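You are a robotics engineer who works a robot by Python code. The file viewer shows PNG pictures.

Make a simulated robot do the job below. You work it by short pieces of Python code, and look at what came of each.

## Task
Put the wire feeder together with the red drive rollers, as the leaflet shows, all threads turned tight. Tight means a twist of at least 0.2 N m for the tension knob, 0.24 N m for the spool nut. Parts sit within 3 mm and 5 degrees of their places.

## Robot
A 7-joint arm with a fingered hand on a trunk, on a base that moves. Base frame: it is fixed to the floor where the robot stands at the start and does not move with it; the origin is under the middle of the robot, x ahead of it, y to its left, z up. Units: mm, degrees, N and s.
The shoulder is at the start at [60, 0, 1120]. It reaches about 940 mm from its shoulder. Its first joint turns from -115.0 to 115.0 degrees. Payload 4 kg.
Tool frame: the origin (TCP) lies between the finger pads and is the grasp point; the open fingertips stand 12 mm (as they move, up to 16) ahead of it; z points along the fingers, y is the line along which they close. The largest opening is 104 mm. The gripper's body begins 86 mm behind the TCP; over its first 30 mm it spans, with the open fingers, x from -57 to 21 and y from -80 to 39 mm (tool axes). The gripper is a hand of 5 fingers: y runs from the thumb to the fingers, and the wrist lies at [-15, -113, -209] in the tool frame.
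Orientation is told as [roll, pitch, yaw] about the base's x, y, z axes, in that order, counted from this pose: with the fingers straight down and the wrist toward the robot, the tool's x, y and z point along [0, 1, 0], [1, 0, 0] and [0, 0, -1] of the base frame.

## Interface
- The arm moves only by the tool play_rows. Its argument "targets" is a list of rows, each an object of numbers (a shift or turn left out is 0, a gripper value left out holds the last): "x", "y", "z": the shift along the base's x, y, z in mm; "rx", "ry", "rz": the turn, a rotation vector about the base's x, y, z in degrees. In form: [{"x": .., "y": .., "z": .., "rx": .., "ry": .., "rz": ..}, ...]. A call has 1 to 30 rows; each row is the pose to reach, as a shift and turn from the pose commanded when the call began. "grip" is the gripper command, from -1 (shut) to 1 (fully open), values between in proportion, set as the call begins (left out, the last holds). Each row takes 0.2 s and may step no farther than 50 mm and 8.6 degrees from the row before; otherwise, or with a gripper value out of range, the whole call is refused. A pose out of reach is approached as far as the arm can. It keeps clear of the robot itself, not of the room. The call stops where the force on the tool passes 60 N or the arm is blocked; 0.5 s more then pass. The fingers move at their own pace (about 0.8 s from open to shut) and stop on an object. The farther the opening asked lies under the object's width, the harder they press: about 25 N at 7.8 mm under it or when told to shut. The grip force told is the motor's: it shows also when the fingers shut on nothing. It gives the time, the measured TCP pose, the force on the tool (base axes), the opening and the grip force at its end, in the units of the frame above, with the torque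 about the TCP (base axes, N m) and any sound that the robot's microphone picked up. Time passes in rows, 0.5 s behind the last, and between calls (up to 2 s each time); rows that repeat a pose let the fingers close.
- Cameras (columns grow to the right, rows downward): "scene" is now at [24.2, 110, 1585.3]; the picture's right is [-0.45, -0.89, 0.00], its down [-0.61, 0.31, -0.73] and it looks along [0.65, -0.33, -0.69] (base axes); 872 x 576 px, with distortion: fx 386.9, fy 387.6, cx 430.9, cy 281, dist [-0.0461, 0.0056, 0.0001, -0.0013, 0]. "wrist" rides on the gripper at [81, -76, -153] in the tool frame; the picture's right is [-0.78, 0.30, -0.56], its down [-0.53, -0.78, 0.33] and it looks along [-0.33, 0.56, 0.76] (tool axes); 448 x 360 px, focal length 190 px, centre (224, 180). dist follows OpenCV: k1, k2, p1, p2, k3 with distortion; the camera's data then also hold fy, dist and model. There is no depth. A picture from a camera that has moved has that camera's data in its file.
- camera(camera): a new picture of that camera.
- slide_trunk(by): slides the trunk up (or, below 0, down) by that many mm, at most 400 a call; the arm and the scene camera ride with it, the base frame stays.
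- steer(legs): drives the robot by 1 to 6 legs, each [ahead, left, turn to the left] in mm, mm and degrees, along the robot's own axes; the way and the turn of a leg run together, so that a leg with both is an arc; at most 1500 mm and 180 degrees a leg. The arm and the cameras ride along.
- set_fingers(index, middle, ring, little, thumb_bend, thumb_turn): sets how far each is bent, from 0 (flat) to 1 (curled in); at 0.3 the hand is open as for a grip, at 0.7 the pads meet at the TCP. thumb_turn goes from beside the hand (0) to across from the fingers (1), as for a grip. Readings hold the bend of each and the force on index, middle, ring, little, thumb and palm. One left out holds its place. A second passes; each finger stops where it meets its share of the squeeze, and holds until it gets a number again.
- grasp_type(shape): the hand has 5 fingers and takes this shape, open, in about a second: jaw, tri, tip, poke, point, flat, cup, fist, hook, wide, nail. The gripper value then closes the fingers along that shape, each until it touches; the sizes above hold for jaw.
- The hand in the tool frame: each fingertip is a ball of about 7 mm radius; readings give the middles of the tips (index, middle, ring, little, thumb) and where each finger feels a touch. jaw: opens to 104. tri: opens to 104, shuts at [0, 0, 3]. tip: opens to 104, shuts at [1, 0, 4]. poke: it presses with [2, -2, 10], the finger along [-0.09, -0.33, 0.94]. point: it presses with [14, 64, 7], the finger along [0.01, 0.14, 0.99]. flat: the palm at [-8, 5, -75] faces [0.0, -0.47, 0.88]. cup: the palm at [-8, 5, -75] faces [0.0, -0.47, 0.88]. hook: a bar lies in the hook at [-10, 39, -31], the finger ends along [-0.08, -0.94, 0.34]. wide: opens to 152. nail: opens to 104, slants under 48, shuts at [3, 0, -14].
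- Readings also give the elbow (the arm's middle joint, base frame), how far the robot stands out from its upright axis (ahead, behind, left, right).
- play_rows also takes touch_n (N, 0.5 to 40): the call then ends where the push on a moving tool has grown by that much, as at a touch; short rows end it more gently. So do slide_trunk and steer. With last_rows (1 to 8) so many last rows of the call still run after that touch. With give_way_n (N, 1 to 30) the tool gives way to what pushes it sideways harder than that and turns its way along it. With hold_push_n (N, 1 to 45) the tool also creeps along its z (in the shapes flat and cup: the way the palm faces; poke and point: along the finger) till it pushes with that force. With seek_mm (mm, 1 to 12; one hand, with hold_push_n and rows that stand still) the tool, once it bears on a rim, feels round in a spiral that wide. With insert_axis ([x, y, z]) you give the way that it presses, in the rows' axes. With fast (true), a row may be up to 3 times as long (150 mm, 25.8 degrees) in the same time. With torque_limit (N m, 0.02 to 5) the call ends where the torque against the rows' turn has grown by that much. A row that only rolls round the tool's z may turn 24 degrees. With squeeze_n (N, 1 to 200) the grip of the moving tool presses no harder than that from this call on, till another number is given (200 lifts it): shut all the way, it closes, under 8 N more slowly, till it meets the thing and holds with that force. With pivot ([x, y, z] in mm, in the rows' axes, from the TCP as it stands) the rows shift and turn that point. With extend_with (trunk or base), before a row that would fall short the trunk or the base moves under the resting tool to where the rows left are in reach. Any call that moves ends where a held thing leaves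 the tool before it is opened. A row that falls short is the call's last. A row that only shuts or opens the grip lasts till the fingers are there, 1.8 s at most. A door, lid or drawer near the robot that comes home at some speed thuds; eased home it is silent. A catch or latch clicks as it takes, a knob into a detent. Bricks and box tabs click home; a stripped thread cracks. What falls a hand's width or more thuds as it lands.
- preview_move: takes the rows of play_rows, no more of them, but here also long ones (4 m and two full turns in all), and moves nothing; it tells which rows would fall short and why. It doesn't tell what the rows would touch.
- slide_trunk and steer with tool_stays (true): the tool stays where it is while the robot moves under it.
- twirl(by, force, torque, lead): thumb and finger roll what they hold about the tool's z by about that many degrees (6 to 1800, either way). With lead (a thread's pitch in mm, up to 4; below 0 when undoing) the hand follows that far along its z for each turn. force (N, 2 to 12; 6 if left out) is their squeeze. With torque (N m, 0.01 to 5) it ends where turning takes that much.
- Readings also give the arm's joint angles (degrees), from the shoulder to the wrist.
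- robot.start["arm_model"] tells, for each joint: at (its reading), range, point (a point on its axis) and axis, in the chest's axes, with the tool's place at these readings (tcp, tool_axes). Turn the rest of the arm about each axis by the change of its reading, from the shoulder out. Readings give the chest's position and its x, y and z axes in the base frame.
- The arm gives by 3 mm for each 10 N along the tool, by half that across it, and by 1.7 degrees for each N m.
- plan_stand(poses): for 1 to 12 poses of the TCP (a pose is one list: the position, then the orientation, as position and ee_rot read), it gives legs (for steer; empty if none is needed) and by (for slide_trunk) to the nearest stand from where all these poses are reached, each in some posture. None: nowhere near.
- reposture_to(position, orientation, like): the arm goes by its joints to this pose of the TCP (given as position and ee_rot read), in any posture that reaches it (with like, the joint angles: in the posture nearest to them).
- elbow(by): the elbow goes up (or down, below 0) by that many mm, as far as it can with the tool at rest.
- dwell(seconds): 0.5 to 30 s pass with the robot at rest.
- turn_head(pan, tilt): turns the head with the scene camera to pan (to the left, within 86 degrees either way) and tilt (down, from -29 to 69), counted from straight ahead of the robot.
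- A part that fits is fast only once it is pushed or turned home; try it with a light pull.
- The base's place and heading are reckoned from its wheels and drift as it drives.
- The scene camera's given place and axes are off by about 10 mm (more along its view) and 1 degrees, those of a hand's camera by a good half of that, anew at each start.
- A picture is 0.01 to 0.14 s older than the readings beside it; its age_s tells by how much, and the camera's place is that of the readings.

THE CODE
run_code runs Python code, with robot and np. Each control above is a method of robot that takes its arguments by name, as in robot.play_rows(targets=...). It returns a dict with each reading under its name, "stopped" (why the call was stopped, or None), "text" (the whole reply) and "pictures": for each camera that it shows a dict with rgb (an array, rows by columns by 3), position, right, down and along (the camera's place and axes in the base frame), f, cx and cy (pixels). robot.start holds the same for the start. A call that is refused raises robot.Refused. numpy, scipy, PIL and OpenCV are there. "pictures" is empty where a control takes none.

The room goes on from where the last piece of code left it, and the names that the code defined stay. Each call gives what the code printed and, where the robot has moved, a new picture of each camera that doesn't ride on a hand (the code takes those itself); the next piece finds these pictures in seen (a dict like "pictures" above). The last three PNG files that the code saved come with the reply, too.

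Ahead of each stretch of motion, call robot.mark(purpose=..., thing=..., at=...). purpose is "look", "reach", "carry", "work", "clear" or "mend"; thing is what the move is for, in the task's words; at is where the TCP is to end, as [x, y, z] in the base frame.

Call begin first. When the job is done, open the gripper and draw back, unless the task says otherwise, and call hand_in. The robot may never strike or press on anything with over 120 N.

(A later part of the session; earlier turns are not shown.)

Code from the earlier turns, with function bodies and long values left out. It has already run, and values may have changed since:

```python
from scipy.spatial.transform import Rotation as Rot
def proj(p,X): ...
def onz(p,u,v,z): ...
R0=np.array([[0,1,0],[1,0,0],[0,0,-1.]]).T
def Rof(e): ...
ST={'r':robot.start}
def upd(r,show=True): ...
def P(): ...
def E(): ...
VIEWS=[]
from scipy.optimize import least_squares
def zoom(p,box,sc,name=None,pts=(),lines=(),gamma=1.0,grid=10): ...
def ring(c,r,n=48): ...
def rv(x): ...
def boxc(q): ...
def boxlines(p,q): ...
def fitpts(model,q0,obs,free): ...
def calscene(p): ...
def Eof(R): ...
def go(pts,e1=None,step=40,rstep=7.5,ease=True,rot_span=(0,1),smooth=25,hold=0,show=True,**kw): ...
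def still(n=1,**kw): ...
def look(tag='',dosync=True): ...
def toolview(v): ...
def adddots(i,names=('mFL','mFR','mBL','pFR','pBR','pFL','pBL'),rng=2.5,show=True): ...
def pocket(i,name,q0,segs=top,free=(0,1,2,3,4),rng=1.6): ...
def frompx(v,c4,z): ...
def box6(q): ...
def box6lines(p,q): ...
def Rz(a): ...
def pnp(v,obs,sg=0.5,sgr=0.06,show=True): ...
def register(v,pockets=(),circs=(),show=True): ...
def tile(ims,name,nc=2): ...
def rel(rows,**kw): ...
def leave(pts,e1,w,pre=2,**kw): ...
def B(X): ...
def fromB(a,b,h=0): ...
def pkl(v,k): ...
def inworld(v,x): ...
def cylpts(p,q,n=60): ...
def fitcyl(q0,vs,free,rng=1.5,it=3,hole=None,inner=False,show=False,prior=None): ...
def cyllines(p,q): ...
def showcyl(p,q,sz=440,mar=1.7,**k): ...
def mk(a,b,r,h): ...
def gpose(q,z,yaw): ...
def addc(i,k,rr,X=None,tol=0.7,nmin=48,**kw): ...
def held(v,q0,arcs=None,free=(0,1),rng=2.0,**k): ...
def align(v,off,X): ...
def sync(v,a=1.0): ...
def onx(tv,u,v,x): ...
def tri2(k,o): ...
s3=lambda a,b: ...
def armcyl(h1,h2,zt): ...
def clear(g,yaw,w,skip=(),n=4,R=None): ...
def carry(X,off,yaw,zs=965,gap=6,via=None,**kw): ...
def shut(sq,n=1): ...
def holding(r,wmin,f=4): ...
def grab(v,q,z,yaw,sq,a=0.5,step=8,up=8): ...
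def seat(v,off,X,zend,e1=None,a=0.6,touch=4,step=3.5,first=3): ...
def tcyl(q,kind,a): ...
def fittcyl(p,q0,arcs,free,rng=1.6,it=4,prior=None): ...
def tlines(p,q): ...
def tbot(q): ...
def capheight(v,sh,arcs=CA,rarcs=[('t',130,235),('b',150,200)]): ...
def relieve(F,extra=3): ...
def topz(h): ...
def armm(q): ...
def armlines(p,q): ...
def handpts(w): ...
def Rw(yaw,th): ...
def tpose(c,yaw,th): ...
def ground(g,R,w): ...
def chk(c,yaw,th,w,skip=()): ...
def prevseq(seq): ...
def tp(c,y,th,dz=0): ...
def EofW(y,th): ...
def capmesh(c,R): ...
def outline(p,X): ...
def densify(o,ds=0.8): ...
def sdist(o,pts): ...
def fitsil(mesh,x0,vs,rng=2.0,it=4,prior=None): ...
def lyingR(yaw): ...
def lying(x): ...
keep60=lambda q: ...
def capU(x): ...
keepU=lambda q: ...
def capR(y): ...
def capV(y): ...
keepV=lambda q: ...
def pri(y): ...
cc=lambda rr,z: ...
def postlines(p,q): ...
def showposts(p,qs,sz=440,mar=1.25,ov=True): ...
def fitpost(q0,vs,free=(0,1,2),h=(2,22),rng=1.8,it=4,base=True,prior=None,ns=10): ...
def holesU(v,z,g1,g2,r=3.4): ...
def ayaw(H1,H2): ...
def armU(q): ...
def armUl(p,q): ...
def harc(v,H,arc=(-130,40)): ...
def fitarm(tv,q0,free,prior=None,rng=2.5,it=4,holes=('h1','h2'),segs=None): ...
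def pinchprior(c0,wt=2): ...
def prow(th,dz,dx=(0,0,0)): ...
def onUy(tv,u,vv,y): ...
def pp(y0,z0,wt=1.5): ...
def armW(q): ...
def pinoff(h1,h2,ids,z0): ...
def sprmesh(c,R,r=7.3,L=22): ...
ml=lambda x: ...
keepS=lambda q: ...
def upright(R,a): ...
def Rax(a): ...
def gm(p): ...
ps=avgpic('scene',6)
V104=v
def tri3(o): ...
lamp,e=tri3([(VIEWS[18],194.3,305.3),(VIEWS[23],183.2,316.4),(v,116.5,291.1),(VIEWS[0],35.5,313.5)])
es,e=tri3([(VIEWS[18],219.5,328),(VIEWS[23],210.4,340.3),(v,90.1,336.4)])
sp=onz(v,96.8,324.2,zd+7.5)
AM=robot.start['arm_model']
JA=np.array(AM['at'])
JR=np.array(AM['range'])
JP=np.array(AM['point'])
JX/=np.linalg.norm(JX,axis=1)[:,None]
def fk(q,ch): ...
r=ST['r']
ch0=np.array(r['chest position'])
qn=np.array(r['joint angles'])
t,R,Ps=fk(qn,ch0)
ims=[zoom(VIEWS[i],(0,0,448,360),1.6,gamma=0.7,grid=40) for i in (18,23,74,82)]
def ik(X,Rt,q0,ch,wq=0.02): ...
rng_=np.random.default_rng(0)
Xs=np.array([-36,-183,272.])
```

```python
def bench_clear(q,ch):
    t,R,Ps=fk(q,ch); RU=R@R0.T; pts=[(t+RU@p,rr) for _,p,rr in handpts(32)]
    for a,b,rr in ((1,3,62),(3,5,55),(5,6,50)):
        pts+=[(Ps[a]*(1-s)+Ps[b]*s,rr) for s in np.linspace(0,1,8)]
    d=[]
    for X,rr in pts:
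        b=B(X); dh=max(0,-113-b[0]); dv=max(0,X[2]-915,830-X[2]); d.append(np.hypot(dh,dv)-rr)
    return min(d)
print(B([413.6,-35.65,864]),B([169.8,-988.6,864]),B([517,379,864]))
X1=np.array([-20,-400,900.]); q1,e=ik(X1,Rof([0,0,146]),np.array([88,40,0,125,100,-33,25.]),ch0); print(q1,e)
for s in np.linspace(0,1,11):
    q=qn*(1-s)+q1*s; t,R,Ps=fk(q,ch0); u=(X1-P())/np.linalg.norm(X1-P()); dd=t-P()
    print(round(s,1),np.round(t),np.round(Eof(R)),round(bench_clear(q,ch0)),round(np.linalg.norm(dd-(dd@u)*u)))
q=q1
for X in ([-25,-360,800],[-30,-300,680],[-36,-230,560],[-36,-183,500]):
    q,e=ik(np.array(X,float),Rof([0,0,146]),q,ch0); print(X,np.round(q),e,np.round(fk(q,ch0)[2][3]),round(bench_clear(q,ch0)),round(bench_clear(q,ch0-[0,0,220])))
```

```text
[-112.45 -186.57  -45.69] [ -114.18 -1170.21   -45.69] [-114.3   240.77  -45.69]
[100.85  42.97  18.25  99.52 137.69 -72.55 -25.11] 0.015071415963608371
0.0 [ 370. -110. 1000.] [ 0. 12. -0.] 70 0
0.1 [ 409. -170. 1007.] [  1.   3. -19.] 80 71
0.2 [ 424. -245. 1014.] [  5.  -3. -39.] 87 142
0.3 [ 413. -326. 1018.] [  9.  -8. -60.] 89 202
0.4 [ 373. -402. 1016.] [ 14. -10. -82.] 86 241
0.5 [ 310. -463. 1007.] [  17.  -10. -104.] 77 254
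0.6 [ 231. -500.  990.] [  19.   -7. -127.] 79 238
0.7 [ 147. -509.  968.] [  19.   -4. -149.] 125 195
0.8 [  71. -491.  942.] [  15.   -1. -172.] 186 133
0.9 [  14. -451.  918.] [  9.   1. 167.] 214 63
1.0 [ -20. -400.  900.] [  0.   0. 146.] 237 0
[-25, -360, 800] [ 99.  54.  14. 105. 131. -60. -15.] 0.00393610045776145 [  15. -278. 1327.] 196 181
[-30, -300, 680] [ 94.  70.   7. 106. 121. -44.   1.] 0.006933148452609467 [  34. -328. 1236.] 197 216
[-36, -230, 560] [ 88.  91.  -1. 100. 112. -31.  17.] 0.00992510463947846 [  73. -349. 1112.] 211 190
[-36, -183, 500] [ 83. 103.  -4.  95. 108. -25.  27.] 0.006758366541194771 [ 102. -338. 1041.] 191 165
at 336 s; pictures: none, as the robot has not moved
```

```python
from scipy.interpolate import CubicSpline, PchipInterpolator
def spline_rows(W,step=45,rstep=8.0,ease=True,nmax=60):
    """W: list of (pos, euler with unwrapped yaw); starts at the commanded pose. Returns list of (pos,euler)."""
    A=np.array([np.r_[ST['C'],W[0][1]]]+[np.r_[p,e] for p,e in W[1:]],float)
    d=np.maximum(np.linalg.norm(np.diff(A[:,:3],axis=0),axis=1)/step,np.linalg.norm(np.diff(A[:,3:],axis=0),axis=1)/rstep); s=np.r_[0,np.cumsum(d)]
    f=CubicSpline(s,A,bc_type='natural') if len(A)>2 else PchipInterpolator(s,A)
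    for n in range(int(s[-1]),200):
        t=np.arange(n+1)/n; k=min(0.3,3.0/n)
        u=np.where(t<k,t*t/(2*k),np.where(t>1-k,1-k-(1-t)**2/(2*k),t-k/2))/(1-k) if ease else t
        Q=f(u*s[-1])
        dr=[np.linalg.norm(Rot.from_matrix(Rof(Q[i+1,3:])@Rof(Q[i,3:]).T).as_rotvec(degrees=True)) for i in range(n)]
        if np.linalg.norm(np.diff(Q[:,:3],axis=0),axis=1).max()<=step+3 and max(dr)<=rstep+0.4: return Q[1:]
def torows(Q,c=None,ce=None):
    c=ST['C'] if c is None else c; ce=ST['CE'] if ce is None else ce
    return [dict(zip(['x','y','z','rx','ry','rz'],[round(float(a),3) for a in np.r_[q[:3]-c,Rot.from_matrix(Rof(q[3:])@Rof(ce).T).as_rotvec(degrees=True)]])) for q in Q]
def playQ(Q,nsplit=None,**kw):
    n=len(Q); parts=[Q] if n<=30 and not nsplit else np.array_split(Q,nsplit or int(np.ceil(n/30)))
    for Pq in parts:
        r=upd(robot.play_rows(targets=torows(Pq),**kw))
        if r['stopped']: ST['C']=P(); ST['CE']=E(); return r
        ST['C']=Pq[-1,:3].copy(); ST['CE']=Eof(Rof(Pq[-1,3:]))
    return r
Wd=[(None,[0,12,0]),([350,-300,1005],[0,4,-55]),([200,-430,985],[0,0,-120]),([30,-420,900],[0,0,-180]),([-25,-330,740],[0,0,-210]),([-36,-225,580],[0,0,-214])]
Q=spline_rows(Wd); print(len(Q))
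sub=Q[np.unique(np.r_[np.arange(1,len(Q),2),len(Q)-1])]
print(robot.preview_move(targets=torows(sub))['text'])
q=qn.copy()
for x in sub:
    q,e=ik(x[:3],Rof(x[3:]),q,ch0,0.05); print(np.round(x),np.round(q),round(e,1),round(bench_clear(q,ch0)))
```

```text
35
every row is in reach
fingertips at the last pose, as now bent (base frame): [[-52.0, -213.0, 576.0], [-26.0, -221.0, 627.0], [-14.0, -209.0, 634.0], [-7.0, -200.0, 641.0], [-15.0, -239.0, 577.0]]
[ 370. -129. 1001.    0.   11.   -5.] [  9.   4. -22. 130.  29.  26. -49.] 0.0 71
[ 370. -181. 1003.    0.    9.  -19.] [ 11.   6. -26. 128.  29.  22. -42.] 0.0 74
[ 366. -235. 1005.    0.    7.  -35.] [ 11.   9. -32. 126.  27.  18. -31.] 0.0 77
[ 356. -285. 1005.    0.    5.  -50.] [  6.  13. -43. 124.  24.  15. -17.] 0.1 78
[ 335. -329. 1003.    0.    3.  -66.] [ -0.  20. -54. 122.  25.  15.  -5.] 0.0 76
[ 304. -366.  999.    0.    2.  -81.] [ -2.  28. -63. 120.  28.  16.   6.] 0.0 74
[ 267. -397.  994.    0.    1.  -97.] [ -1.  36. -69. 118.  31.  20.  16.] 0.0 83
[ 223. -420.  988.    0.    0. -112.] [  2.  45. -73. 115.  33.  26.  25.] 0.0 103
[ 177. -437.  982.    0.   -0. -128.] [  7.  52. -76. 113.  35.  32.  35.] 0.0 129
[ 130. -446.  973.    0.   -0. -143.] [ 13.  58. -78. 110.  36.  39.  44.] 0.0 159
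[  84. -444.  955.    0.   -0. -158.] [ 19.  64. -78. 108.  37.  45.  54.] 0.0 190
[  43. -429.  919.    0.   -0. -174.] [ 25.  70. -77. 107.  40.  50.  64.] 0.0 199
[   9. -399.  860.    0.    0. -190.] [ 30.  78. -72. 108.  45.  53.  75.] 0.0 182
[ -16. -356.  784.    0.    0. -204.] [ 35.  85. -64. 108.  52.  53.  84.] 0.0 144
[ -30. -309.  706.    0.   -0. -213.] [ 38.  93. -55. 108.  60.  48.  90.] 0.0 108
[ -35. -261.  633.    0.   -0. -215.] [ 39. 100. -45. 107.  68.  40.  91.] 0.0 77
[ -36. -229.  586.    0.   -0. -214.] [ 39. 105. -39. 104.  73.  34.  90.] 0.0 56
[ -36. -225.  580.    0.    0. -214.] [ 39. 106. -38. 104.  73.  34.  90.] 0.0 54
at 336 s; pictures: scene
```

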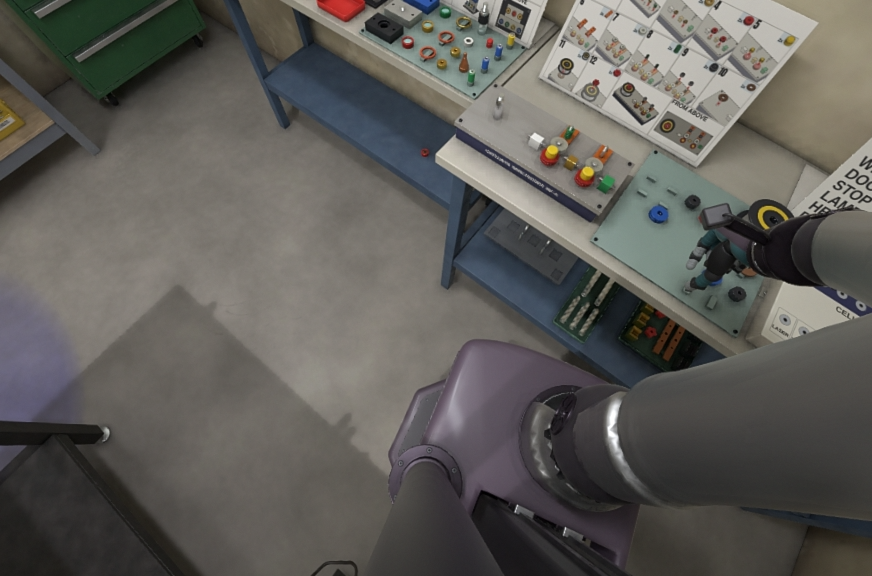

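```python
def jpath(qa,qb,ch,n=9):
    a=fk(qa,ch)[0]; b=fk(qb,ch)[0]; u=(b-a)/np.linalg.norm(b-a)
    for s in np.linspace(0,1,n):
        q=qa*(1-s)+qb*s; t,R,Ps=fk(q,ch); dd=t-a
        print(round(s,2),np.round(t),np.round(Eof(R)),'bench',round(bench_clear(q,ch)),'dev',round(np.linalg.norm(dd-(dd@u)*u)),'elbow',np.round(Ps[3]))
Xf=np.array([-36,-215,570.]); qf,e=ik(Xf,Rof([0,0,146]),np.array([88,91,-1,100,112,-31,17.]),ch0); print(qf)
qm=np.array([68,26,0,114,90,-28,-25.])
jpath(qn,qm,ch0); print(); jpath(qm,qf,ch0)
```

```text
[ 85.98  89.99  -1.93 103.84 110.31 -28.48  20.67]
0.0 [ 370. -110. 1000.] [ 0. 12. -0.] bench 70 dev 0 elbow [  79.   -2. 1468.]
0.12 [ 395. -156. 1004.] [  2.   6. -15.] bench 76 dev 42 elbow [  95.   -9. 1467.]
0.25 [ 409. -211. 1008.] [  4.   1. -31.] bench 82 dev 78 elbow [ 109.  -20. 1465.]
0.38 [ 408. -271. 1012.] [  8.  -3. -48.] bench 85 dev 103 elbow [ 121.  -35. 1461.]
0.5 [ 391. -334. 1014.] [ 12.  -5. -65.] bench 85 dev 114 elbow [ 129.  -54. 1458.]
0.62 [ 359. -393. 1013.] [ 16.  -7. -82.] bench 84 dev 110 elbow [ 133.  -74. 1453.]
0.75 [ 311. -446. 1009.] [  20.   -7. -100.] bench 81 dev 89 elbow [ 132.  -96. 1447.]
0.88 [ 252. -486. 1002.] [  23.   -6. -118.] bench 83 dev 52 elbow [ 127. -119. 1441.]
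1.0 [ 184. -513.  992.] [  26.   -4. -136.] bench 109 dev 0 elbow [ 116. -142. 1433.]

0.0 [ 184. -513.  992.] [  26.   -4. -136.] bench 109 dev 0 elbow [ 116. -142. 1433.]
0.12 [ 157. -507.  927.] [  23.    1. -144.] bench 108 dev 32 elbow [ 125. -184. 1409.]
0.25 [ 128. -492.  864.] [  20.    6. -153.] bench 134 dev 57 elbow [ 129. -223. 1379.]
0.38 [  98. -468.  804.] [  16.    8. -163.] bench 128 dev 72 elbow [ 129. -258. 1344.]
0.5 [  67. -434.  746.] [  12.   10. -174.] bench 136 dev 78 elbow [ 126. -289. 1304.]
0.62 [  37. -392.  693.] [  8.   9. 176.] bench 152 dev 74 elbow [ 119. -314. 1261.]
0.75 [  10. -341.  645.] [  5.   8. 165.] bench 174 dev 60 elbow [ 109. -332. 1215.]
0.88 [ -15. -281.  604.] [  2.   4. 155.] bench 193 dev 35 elbow [  97. -344. 1168.]
1.0 [ -36. -215.  570.] [ -0.  -0. 146.] bench 209 dev 0 elbow [  84. -349. 1119.]
at 336 s; pictures: none, as the robot has not moved
```

```python
robot.mark(purpose='mend',thing='dropped green spring',at=[-36.,-183.,275.])
t,R,_=fk(qm,ch0)
r=upd(robot.reposture_to(position=[float(a) for a in t],orientation=[float(a) for a in Eof(R)],like=[float(a) for a in qm])); print(r['joint angles'],r['elbow'])
if not r['stopped'] and np.abs(np.array(r['joint angles'])-qm).max()<25:
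    r=upd(robot.reposture_to(position=[float(a) for a in Xf],orientation=[0,0,146],like=[float(a) for a in qf])); print(r['joint angles'],r['elbow'],r['chest position'])
    ST['C']=Xf.copy(); ST['CE']=np.array([0,0,146.])
    v=look('above deck'); V105=v
    zoom(v,(0,0,448,360),2.4,'a.png',gamma=0.6,grid=20,pts=proj(v,[sp,lamp,es]))
```

```text
t 338.8 pos [184.4, -512.8, 992.4] rot [25.7, -3.9, -135.6] F [-0.6, -0.7, -0.2] T [0.0, -0.01, -0.02] w 29.3 gf 0.1 ff [0.0, 0.0, 0.0, 0.0, 0.1, 0.0] stop None
[67.3, 25.9, -1.2, 114.3, 89.3, -27.3, -23.9] [118.8, -137.7, 1435.7]
t 341.9 pos [-35.8, -213.9, 570.5] rot [-0.1, -0.1, 146.1] F [0.1, -0.5, -0.9] T [0.0, -0.07, 0.0] w 29.3 gf 0.1 ff [0.0, 0.0, 0.0, 0.0, 0.0, 0.0] stop None
[85.4, 90.2, -2.4, 103.9, 110.6, -28.0, 20.8] [87.4, -346.0, 1117.4] [0.7, -1.1, 1118.8]
view 105 above deck T [ -36.29 -214.53  570.15] E [  0.    -0.15 146.12] cmd [ -36. -215.  570.] [  0.   0. 146.] read-cam [0.99 1.27 0.7 ] tips [[0.1, 21.6, 4.3], [0.0, -23.2, 3.1]]
at 342 s; pictures: scene, a.png
```

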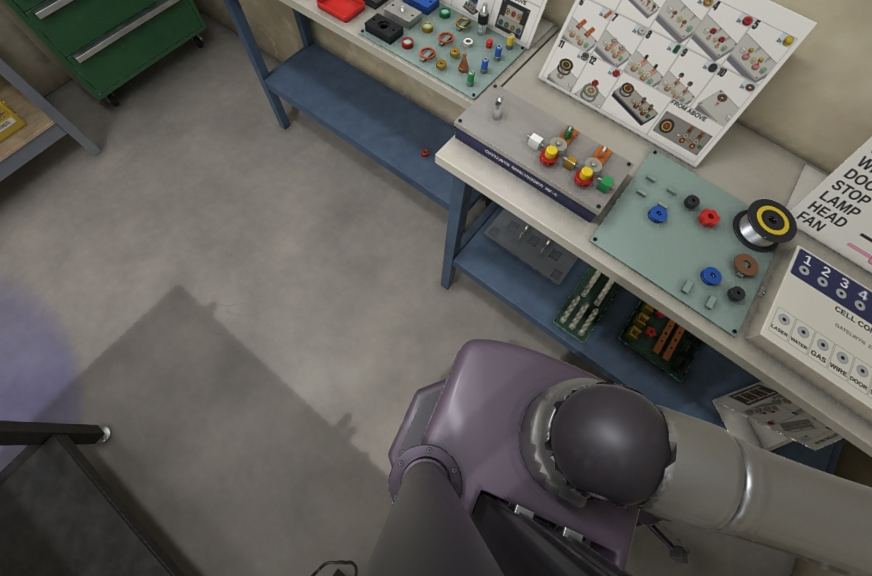

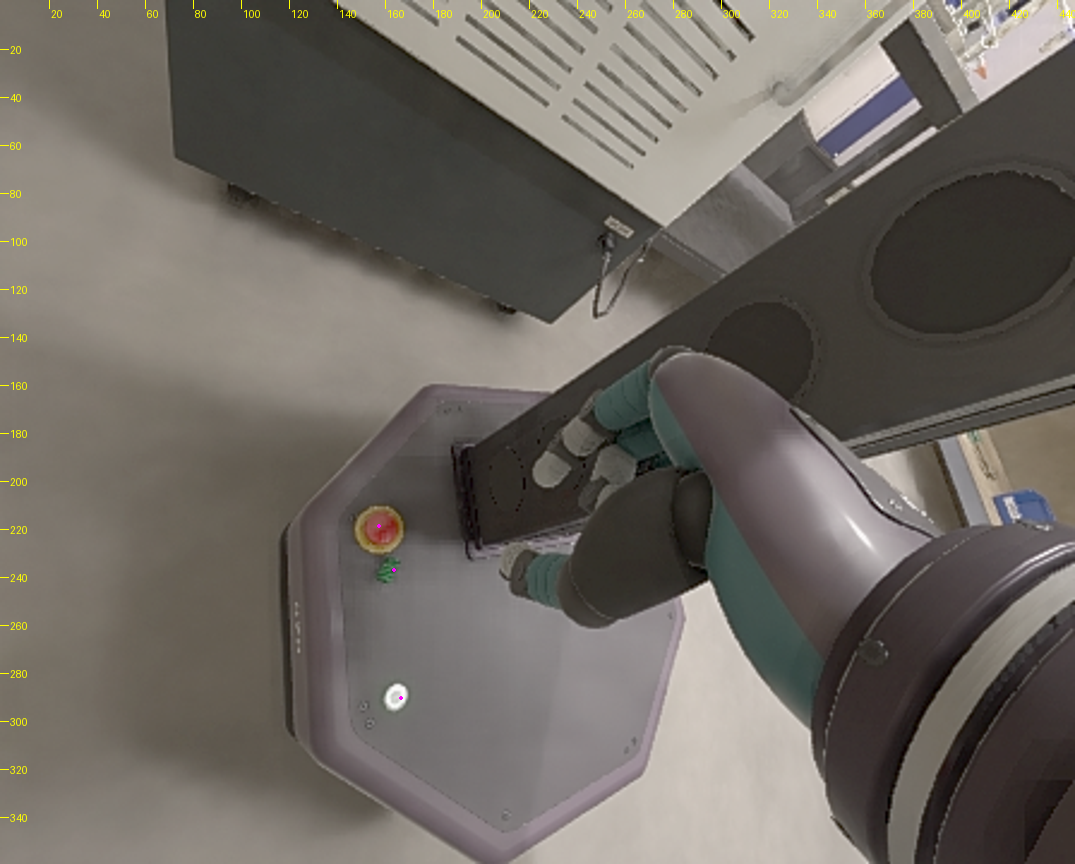

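```python
r=upd(robot.slide_trunk(by=-220)); print(r['joint angles'],r['elbow'],r['chest position'])
ST['C']=ST['C']+[0,0,-220]
v=look('deck near'); V106=v
tile([zoom(v,(0,0,448,360),1.8,gamma=0.6,grid=20),zoom(v,(150,170,250,250),8.1,gamma=0.6)],'a.png')
```

```text
t 345.1 pos [-36.3, -214.3, 350.5] rot [-0.1, -0.1, 146.1] F [-1.1, -0.1, 0.1] T [0.01, 0.01, -0.03] w 29.3 gf 0.0 ff [0.0, 0.0, 0.0, 0.0, 0.0, 0.0] stop None
[85.4, 90.0, -2.5, 104.2, 110.5, -28.0, 20.8] [87.2, -346.4, 898.1] [-0.2, -0.6, 899.2]
view 106 deck near T [ -36.22 -214.76  350.76] E [  0.    -0.25 146.1 ] cmd [ -36. -215.  350.] [  0.   0. 146.] read-cam [-0.15  0.92 -0.53] tips [[0.1, 21.6, 4.3], [0.0, -23.2, 3.1]]
at 345 s; pictures: scene, a.png
```

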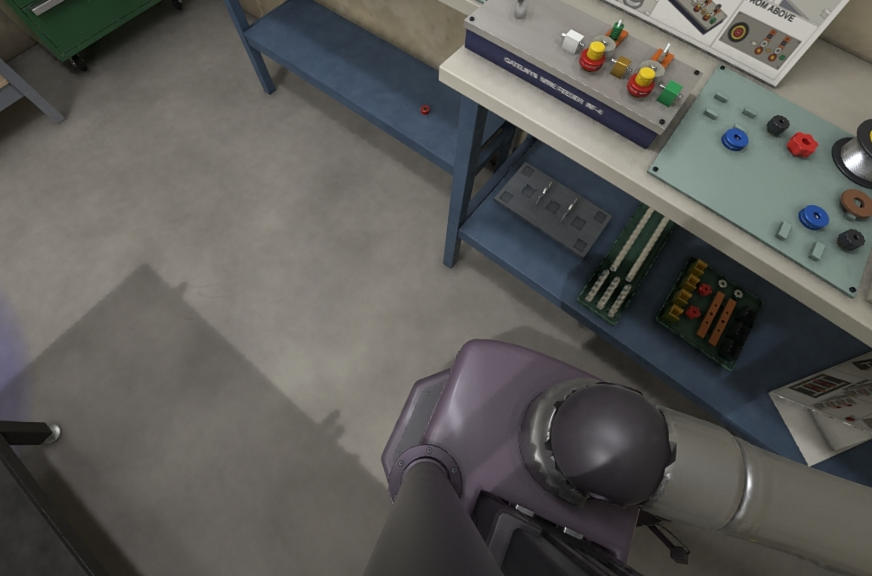

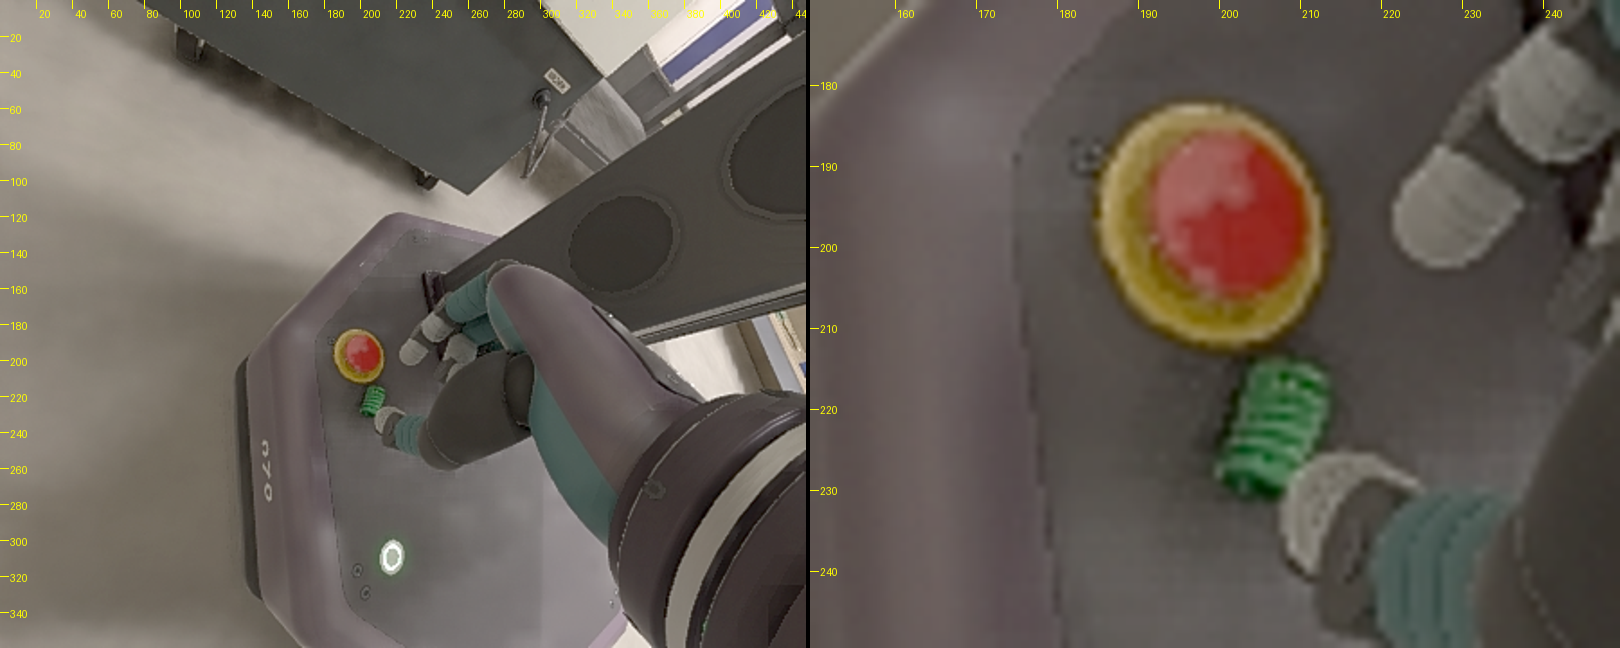

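```python
def gcent(p,u,vv,h):
    a=p['rgb'].astype(float)[int(vv)-h:int(vv)+h+1,int(u)-h:int(u)+h+1]; g=(a[...,1]-np.maximum(a[...,0],a[...,2]))/(a.sum(2)/3+15)>0.18
    yy,xx=np.nonzero(g); return xx.mean()+int(u)-h,yy.mean()+int(vv)-h
o=[(V104,*gcent(V104,97,324,7)),(V105,*gcent(V105,161,237,9)),(V106,*gcent(V106,207,222,12))]; print([x[1:] for x in o])
sp,e=tri3(o); print(sp,e)
sp2,e=tri3(o[1:]); print(sp2,e)
mld=lambda x: sprmesh([x[0],x[1],x[3]],lyingR(x[2]))
xd,e=fitsil(mld,[sp[0],sp[1],56,sp[2]],[(V105,lambda q:np.ones(len(q),bool)),(V106,lambda q:(q[:,1]<225)|(q[:,0]<206))]); print(xd,e)
zd=xd[3]-7.4
qy,e=fitcyl([-80,-186,21,zd+2,zd],[(V105,[('t',0,360)]),(V106,[('t',0,360)])],(0,1,2,3),rng=3); print('ring',qy,e)
qr,e=fitcyl([qy[0],qy[1],14,zd+10,zd],[(V105,[('t',0,360)]),(V106,[('t',0,360)])],(2,3),rng=3); print('button',qr,e)
o=outline(v,mld(xd))
zoom(v,(170,170,250,250),11,'a.png',gamma=0.6,lines=[np.vstack([o,o[:1]]),proj(v,ring([qy[0],qy[1],qy[3]],qy[2])),proj(v,ring([qr[0],qr[1],qr[3]],qr[2]))])
```

```text
[(np.float64(96.53191489361703), np.float64(324.5744680851064)), (np.float64(161.14084507042253), np.float64(237.1267605633803)), (np.float64(206.8763440860215), np.float64(222.20430107526883))]
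[ -36.87 -184.12  264.85] [[0.6, -0.6], [0.1, -0.6], [0.4, -0.6]]
[ -35.98 -184.28  263.8 ] [[-0.0, -0.1], [0.1, 0.2]]
[ -35.59 -183.79   57.47  262.68] 0.24
ring [ -77.12 -185.69   23.93  256.84  255.28] 0.11
button [ -77.12 -185.69   17.57  266.99  255.28] 0.49
at 345 s; pictures: a.png
```

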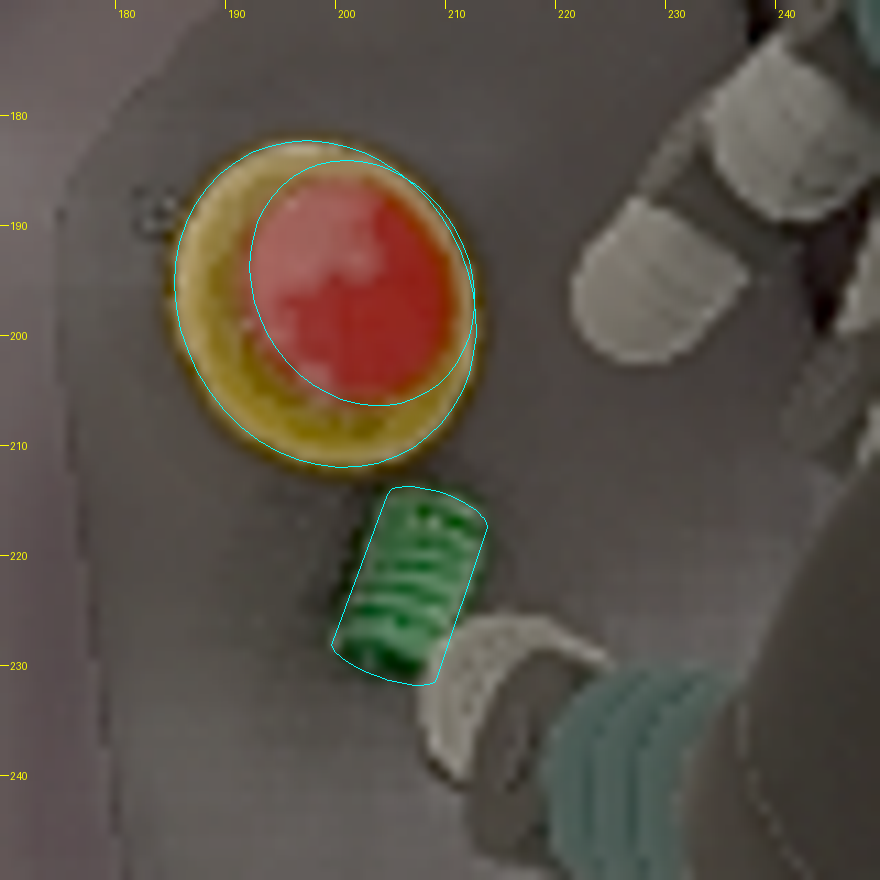

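```python
yd=xd[2]+90; cd=np.array([xd[0],xd[1],xd[3]])
gd=cd+Rz(yd)@np.array([-1.0,-0.3,0])+[0,0,4.8]
print(gd, prevseq([(gd+[0,0,40],Rz(yd)),(gd+[0,0,20],Rz(yd)),(gd,Rz(yd)),(gd-[0,0,4],Rz(yd))]))
```

```text
[ -34.59 -184.08  267.48] would fall short: row 3, 4 (row 3: the arm would meet the robot's body; short by 4.0 mm and 0.0 degrees; no clear posture reaches the last pose from here; it does with the base 200.0 mm ahead and 0.0 to the left; with extend_with the robot looks for a place from which the rows are in reach)
fingertips at the last pose, as now bent (base frame): [[-53.0, -172.0, 260.0], [-27.0, -180.0, 311.0], [-15.0, -167.0, 319.0], [-8.0, -158.0, 326.0], [-15.0, -196.0, 261.0]]
at 345 s; pictures: scene
```

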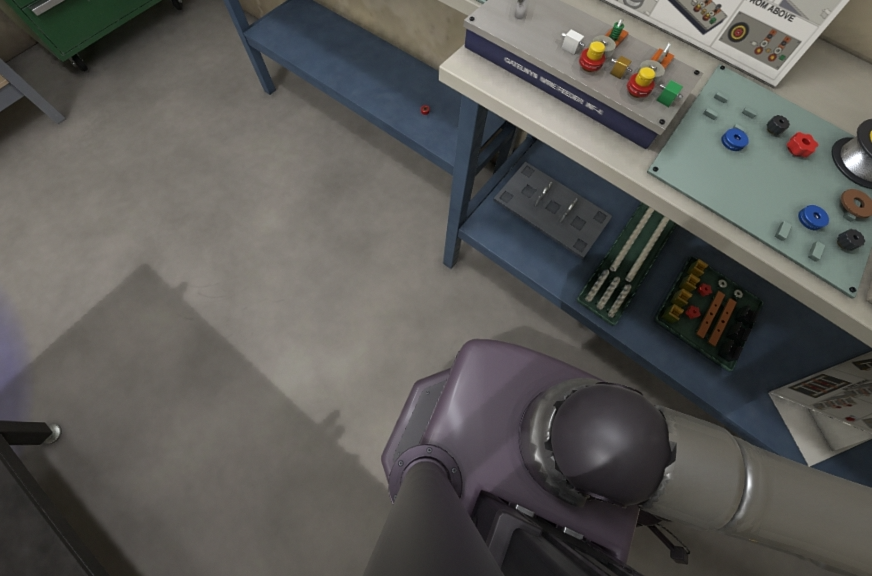

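```python
import re
def lowest(Rh,c=cd,lo=-6,hi=16):
    # lowest accepted height of the pads' middle above the spring's axis
    def ok(h):
        g=c+[0,0,h]-Rh@np.array([-0.8,0.2,-3.7]); t=prevseq([(g+[0,0,45],Rh),(g+[0,0,15],Rh),(g,Rh)]); return t.startswith('every'),t
    o,t=ok(hi)
    if not o: return None,t[:150]
    for k in range(6):
        m=(lo+hi)/2
        if ok(m)[0]: hi=m
        else: lo=m
    return round(hi,1)
for th_ in (0,15,30,45,-15,-30):
    print(th_,lowest(Rw(yd,th_)))
```

```text
0 1.9
15 2.2
30 2.9
45 1.6
-15 2.2
-30 9.8
at 345 s; pictures: scene
```

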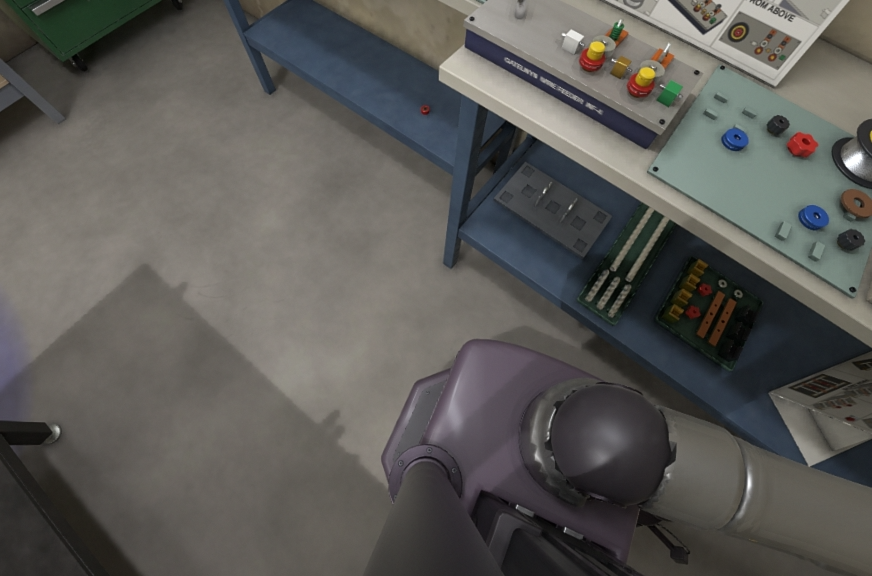

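```python
sync(v,0.6)
r=go([gd+[0,0,45],gd+[0,0,22]],[0,0,yd],step=14)
print(r['joint angles'],r['elbow'])
v=look('over spring on deck'); V107=v
xd2,e=fitsil(mld,xd,[(V105,lambda q:np.ones(len(q),bool)),(V106,lambda q:(q[:,1]<225)|(q[:,0]<206)),(v,lambda q:(q[:,1]<222))]); print(xd2,e)
xd3,e=fitsil(mld,xd2,[(v,lambda q:(q[:,1]<222))],prior=lambda y:[3*(y[3]-xd2[3]),0.3*(y[2]-xd2[2])]); print(xd3,e)
qy2,e=fitcyl(qy,[(V105,[('t',0,360)]),(V106,[('t',0,360)]),(v,[('t',0,360)])],(0,1,2,3),rng=3); print('ring',qy2,e)
o=outline(v,mld(xd3))
zoom(v,(170,160,260,250),10,'a.png',gamma=0.6,lines=[np.vstack([o,o[:1]]),proj(v,ring([qy2[0],qy2[1],qy2[3]],qy2[2]))])
```

```text
t 346.9 pos [-33.0, -183.4, 288.8] rot [0.3, 0.1, 147.4] F [-0.1, -0.2, 0.2] T [-0.01, 0.0, -0.01] w 29.3 gf 0.2 ff [0.0, 0.0, 0.1, 0.0, 0.0, 0.0] stop None
   >> joints allow a turn about the tool's z of: [70.0, -40.0]
[80.9, 101.6, -4.5, 97.3, 106.7, -23.5, 28.9] [114.5, -339.8, 828.7]
view 107 over spring on deck T [ -33.92 -184.9   289.18] E [  0.29   0.02 147.39] cmd [ -34.59 -184.08  289.48] [  0.     0.   147.47] read-cam [ 1.85  2.99 -0.77] tips [[0.1, 21.6, 4.3], [0.0, -23.2, 3.1]]
[ -35.59 -181.15   57.6   255.86] 0.3
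[ -35.55 -181.37   57.47  255.87] 0.21
ring [ -77.42 -185.43   24.01  255.81  255.28] 0.11
at 347 s; pictures: scene, a.png
```

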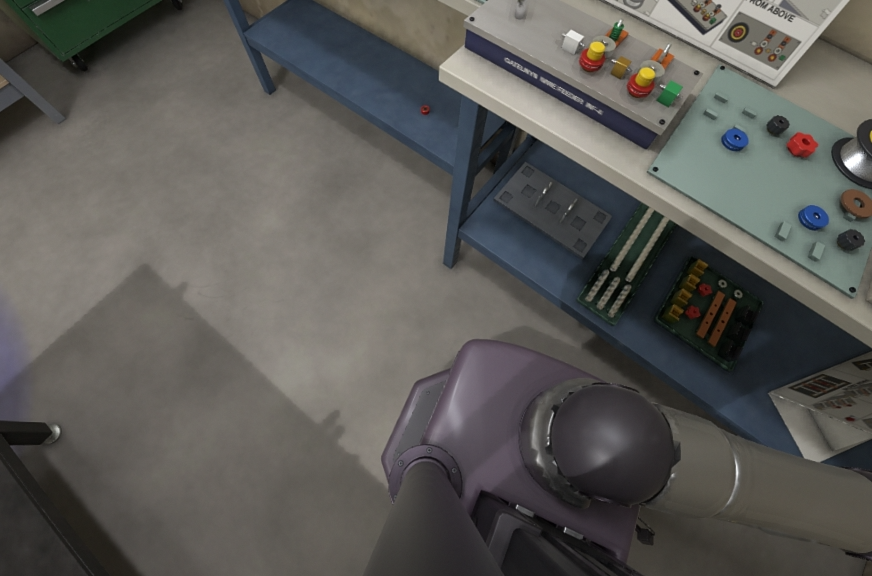

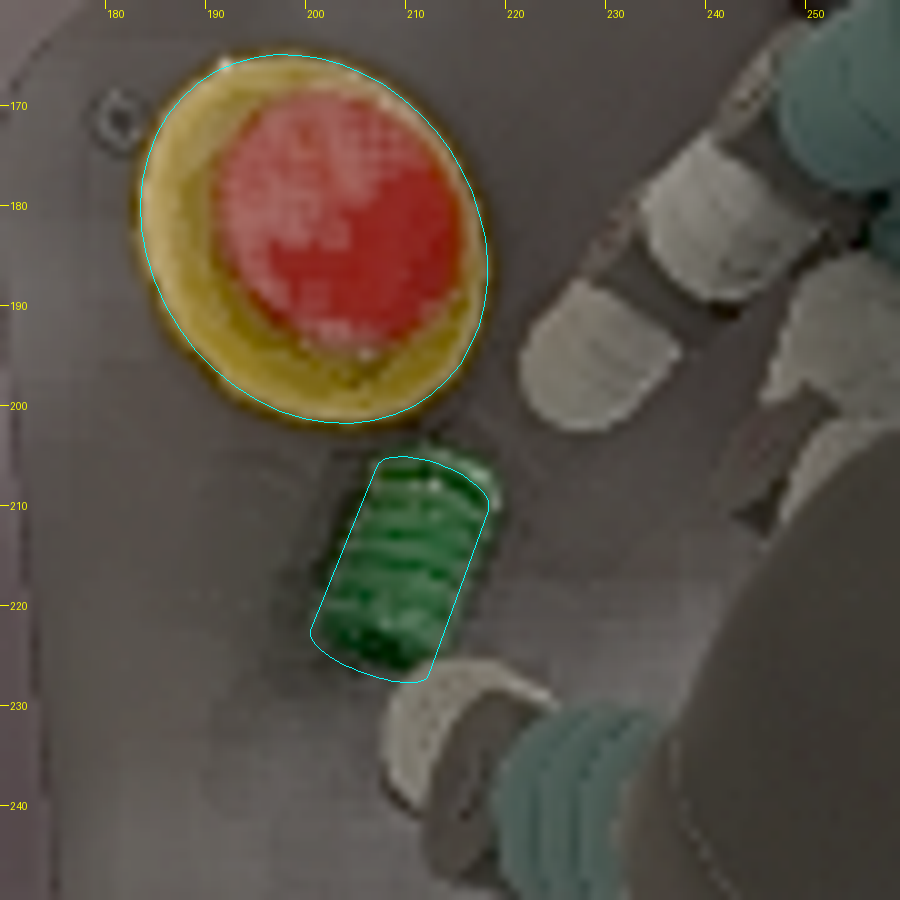

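```python
def gview(p):
    w=dict(p); a=p['rgb'].astype(float); g=(a[...,1]-(a[...,0]+a[...,2])/2)/(a.sum(2)/3+12)
    w['rgb']=np.repeat(np.clip(g*500,0,160)[...,None],3,2).astype(np.uint8); return w
gv=[gview(p) for p in (V105,V106,v)]
mld=lambda x: sprmesh([x[0],x[1],x[3]],lyingR(x[2]),r=x[4],L=x[5])
xd2,e=fitsil(mld,[-36,-183.3,57.5,262.5,7.5,22.5],[(gv[0],lambda q:np.ones(len(q),bool)),(gv[1],lambda q:(q[:,1]<225)|(q[:,0]<206)),(gv[2],lambda q:(q[:,1]<224)|(q[:,0]<208))],prior=lambda y:[0.5*(y[4]-7.5),0.5*(y[5]-22.5)]); print(xd2,e)
xd3,e=fitsil(mld,xd2,[(gv[2],lambda q:(q[:,1]<224)|(q[:,0]<208))],prior=lambda y:[5*(y[3]-262.4),0.5*(y[4]-7.5),0.5*(y[5]-22.5)]); print(xd3,e)
o=outline(v,mld(xd3))
tile([zoom(w,(190,190,240,240),12,gamma=0.6,lines=[np.vstack([o,o[:1]])]) for w in (v,gv[2])],'a.png')
```

```text
[ -35.28 -182.93   57.14  259.79    7.57   20.15] 0.23
[ -35.06 -184.58   56.74  262.4     7.55   19.25] 0.21
at 347 s; pictures: a.png
```

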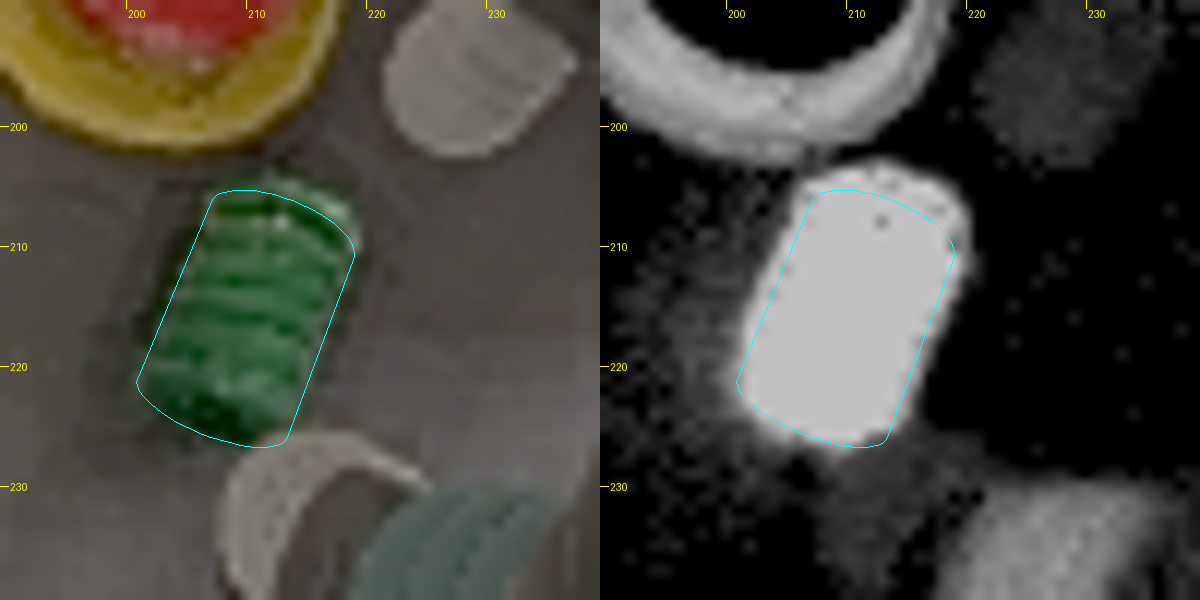

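```python
yd=147.0; cd=np.array([-36.1,-183.8,262.4])
gd=cd+Rz(yd)@np.array([0.0,-0.2,0]); gd[2]=268.3
sync(v,0.6)
r=go([gd+[0,0,15],gd],[0,0,yd],step=3.5,ease=False,smooth=2,touch_n=2.5)
v=look('at spring on deck'); V108=v
tv=toolview(v); tips=[inworld(v,t) for t in tv['tipsU'][[0,4]]]; print(tips)
o=outline(v,mld([cd[0],cd[1],57,cd[2],7.5,22]))
zoom(v,(180,160,260,245),10,'a.png',gamma=0.6,lines=[np.vstack([o,o[:1]])],pts=proj(v,tips))
```

```text
t 348.6 pos [-35.9, -183.4, 271.6] rot [-0.2, 0.2, 146.9] F [0.0, 0.3, 0.4] T [0.02, 0.01, 0.01] w 29.3 gf 0.0 ff [0.1, 0.1, 0.0, 0.0, 0.0, 0.0] stop None
   >> out of reach, approached as far as the arm can: row 7 (row 7: the arm would meet the robot's body; short by 3.0 mm and 0.0 degrees) | joints allow a turn about the tool's z of: [60.0, -20.0]
view 108 at spring on deck T [ -36.09 -183.94  270.87] E [ -0.19   0.17 146.96] cmd [ -35.99 -183.63  268.3 ] [  0.   0. 147.] read-cam [0.37 1.08 1.45] tips [[0.1, 21.6, 4.3], [0.0, -23.2, 3.1]]
[array([ -54.23, -172.24,  266.51]), array([ -16.62, -196.59,  267.84])]
at 349 s; pictures: scene, a.png
```

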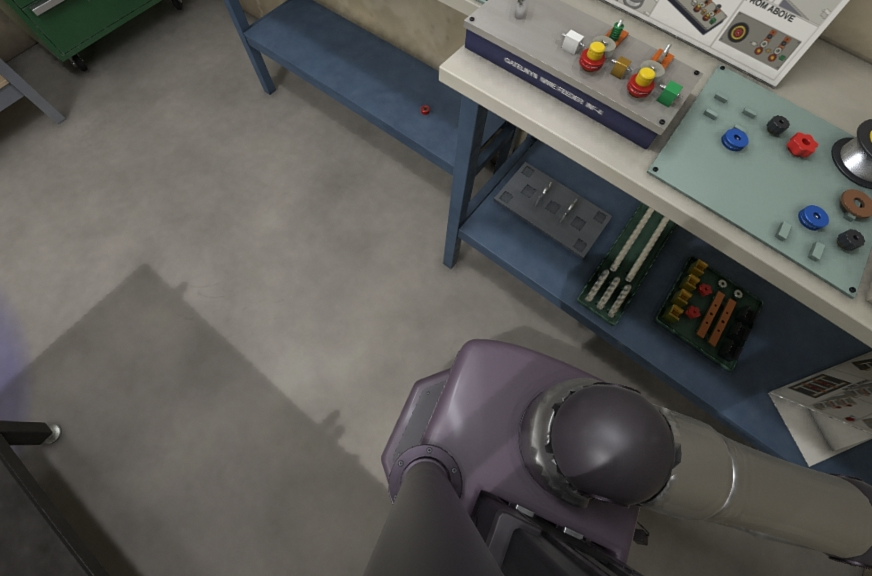

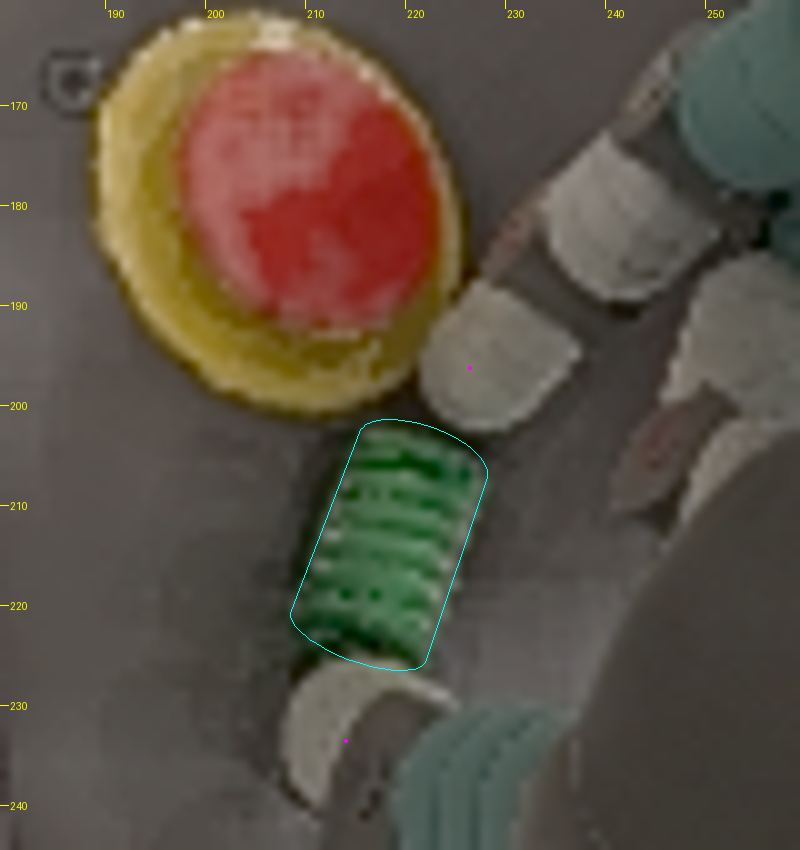

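```python
ST['C']=P(); ST['CE']=E()
r=shut(4,n=3); print(holding(r,14,2.5), r['fingertips'])
v=look('deck spring pinched'); V109=v
tv=toolview(v); tips=[inworld(v,t) for t in tv['tipsU'][[0,4]]]; print(tips)
zoom(v,(180,160,260,245),10,'a.png',gamma=0.6,lines=[np.vstack([o,o[:1]])],pts=proj(v,tips))
```

```text
t 350.1 pos [-35.9, -183.5, 271.8] rot [-0.2, 0.1, 146.9] F [0.1, 0.4, 0.4] T [-0.03, -0.01, 0.02] w 16.7 gf 3.5 ff [4.1, 0.0, 0.0, 0.0, 4.1, 0.1] stop None
   >> mean force: [0.08, 0.22, 0.27] | touch: [[0.6, 10.0, 3.9], -, -, -, [0.1, -12.3, 3.7]] | joints allow a turn about the tool's z of: [60.0, -20.0]
True [[1.1, 14.7, 3.9], [-8.0, -4.4, -54.7], [-25.8, -5.6, -60.4], [-35.4, -6.7, -66.8], [0.0, -18.0, 2.8]]
view 109 deck spring pinched T [ -36.12 -184.01  271.11] E [ -0.19   0.11 146.97] cmd [ -35.9 -183.4  271.6] [ -0.2   0.2 146.9] read-cam [0.44 1.01 1.39] tips [[1.1, 14.7, 3.9], [0.0, -18.0, 2.8]]
[array([ -49.03, -176.91,  267.17]), array([ -21.02, -193.81,  268.34])]
at 350 s; pictures: scene, a.png
```

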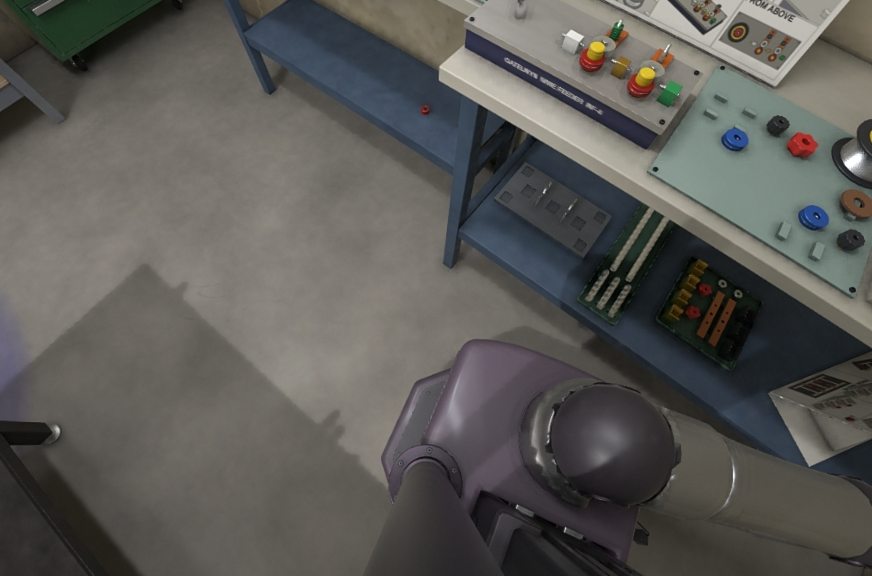

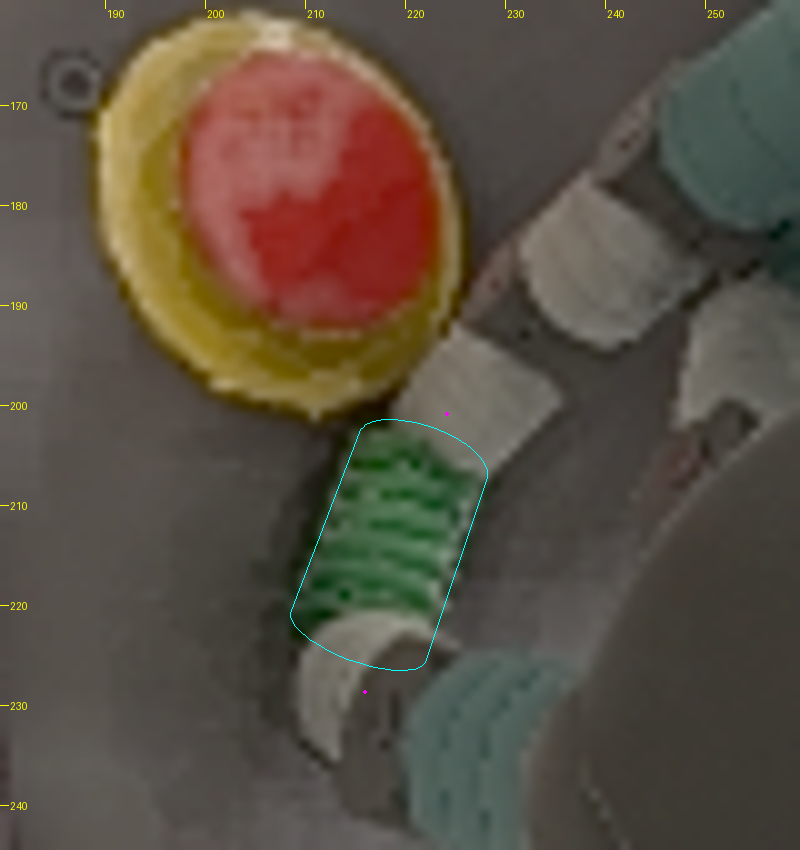

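```python
r=rel([[0,0,4],[0,0,10],[0,0,15]])
va=look('deck spring lifted')
r=upd(robot.dwell(seconds=2.5))
vb=look('deck spring lifted 2')
def shift(p,q,box):
    x0,y0,x1,y1=box; a=gview(p)['rgb'][y0:y1,x0:x1,0].astype(float); b=gview(q)['rgb'][y0:y1,x0:x1,0].astype(float)
    f=lambda m:(np.array(np.nonzero(m>110)).mean(1)[::-1]+[x0,y0],int((m>110).sum()))
    return f(a),f(b)
print(shift(V109,va,(204,203,232,228)),shift(va,vb,(204,203,232,228)))
tile([zoom(w,(195,190,245,240),11,gamma=0.6,lines=[np.vstack([o,o[:1]])]) for w in (V109,va,vb)],'a.png',nc=3)
```

```text
t 351.3 pos [-36.7, -182.7, 284.0] rot [-0.2, 0.1, 146.9] F [0.1, 0.1, -0.4] T [-0.01, -0.01, 0.02] w 2.0 gf 0.1 ff [0.0, 0.1, 0.0, 0.0, 0.1, 0.1] stop stopped in row 3: the held thing left the tool; the commanded pose is now the measured one
   >> joints allow a turn about the tool's z of: [60.0, -40.0] | stopped in row 3: the held thing left the tool; the commanded pose is now the measured one
view 110 deck spring lifted T [ -36.17 -183.1   283.73] E [ -0.17   0.06 147.01] cmd [ -36.7 -182.7  284. ] [ -0.2   0.1 146.9] read-cam [-1.05  0.79  0.55] tips [[-0.6, 7.7, 4.1], [0.1, -10.1, 2.5]]
t 353.8 pos [-36.7, -182.7, 283.9] rot [-0.2, 0.1, 146.9] F [-0.9, 1.1, -0.2] T [-0.03, 0.02, 0.03] w 0.0 gf 3.7 ff [0.0, 0.1, 0.0, 0.1, 0.0, 0.1] stop None
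   >> mean force: [-0.03, -0.01, 0.09]
view 111 deck spring lifted 2 T [ -36.17 -183.1   283.62] E [ -0.17   0.07 147.01] cmd [ -36.7 -182.7  284. ] [ -0.2   0.1 146.9] read-cam [-1.06  0.8   0.55] tips [[2.4, 2.3, 4.1], [-0.8, -8.5, 4.0]]
((array([217.92, 212.79]), 271), (array([210.77, 212.93]), 219)) ((array([210.77, 212.93]), 219), (array([209.99, 213.89]), 213))
at 354 s; pictures: scene, a.png
```

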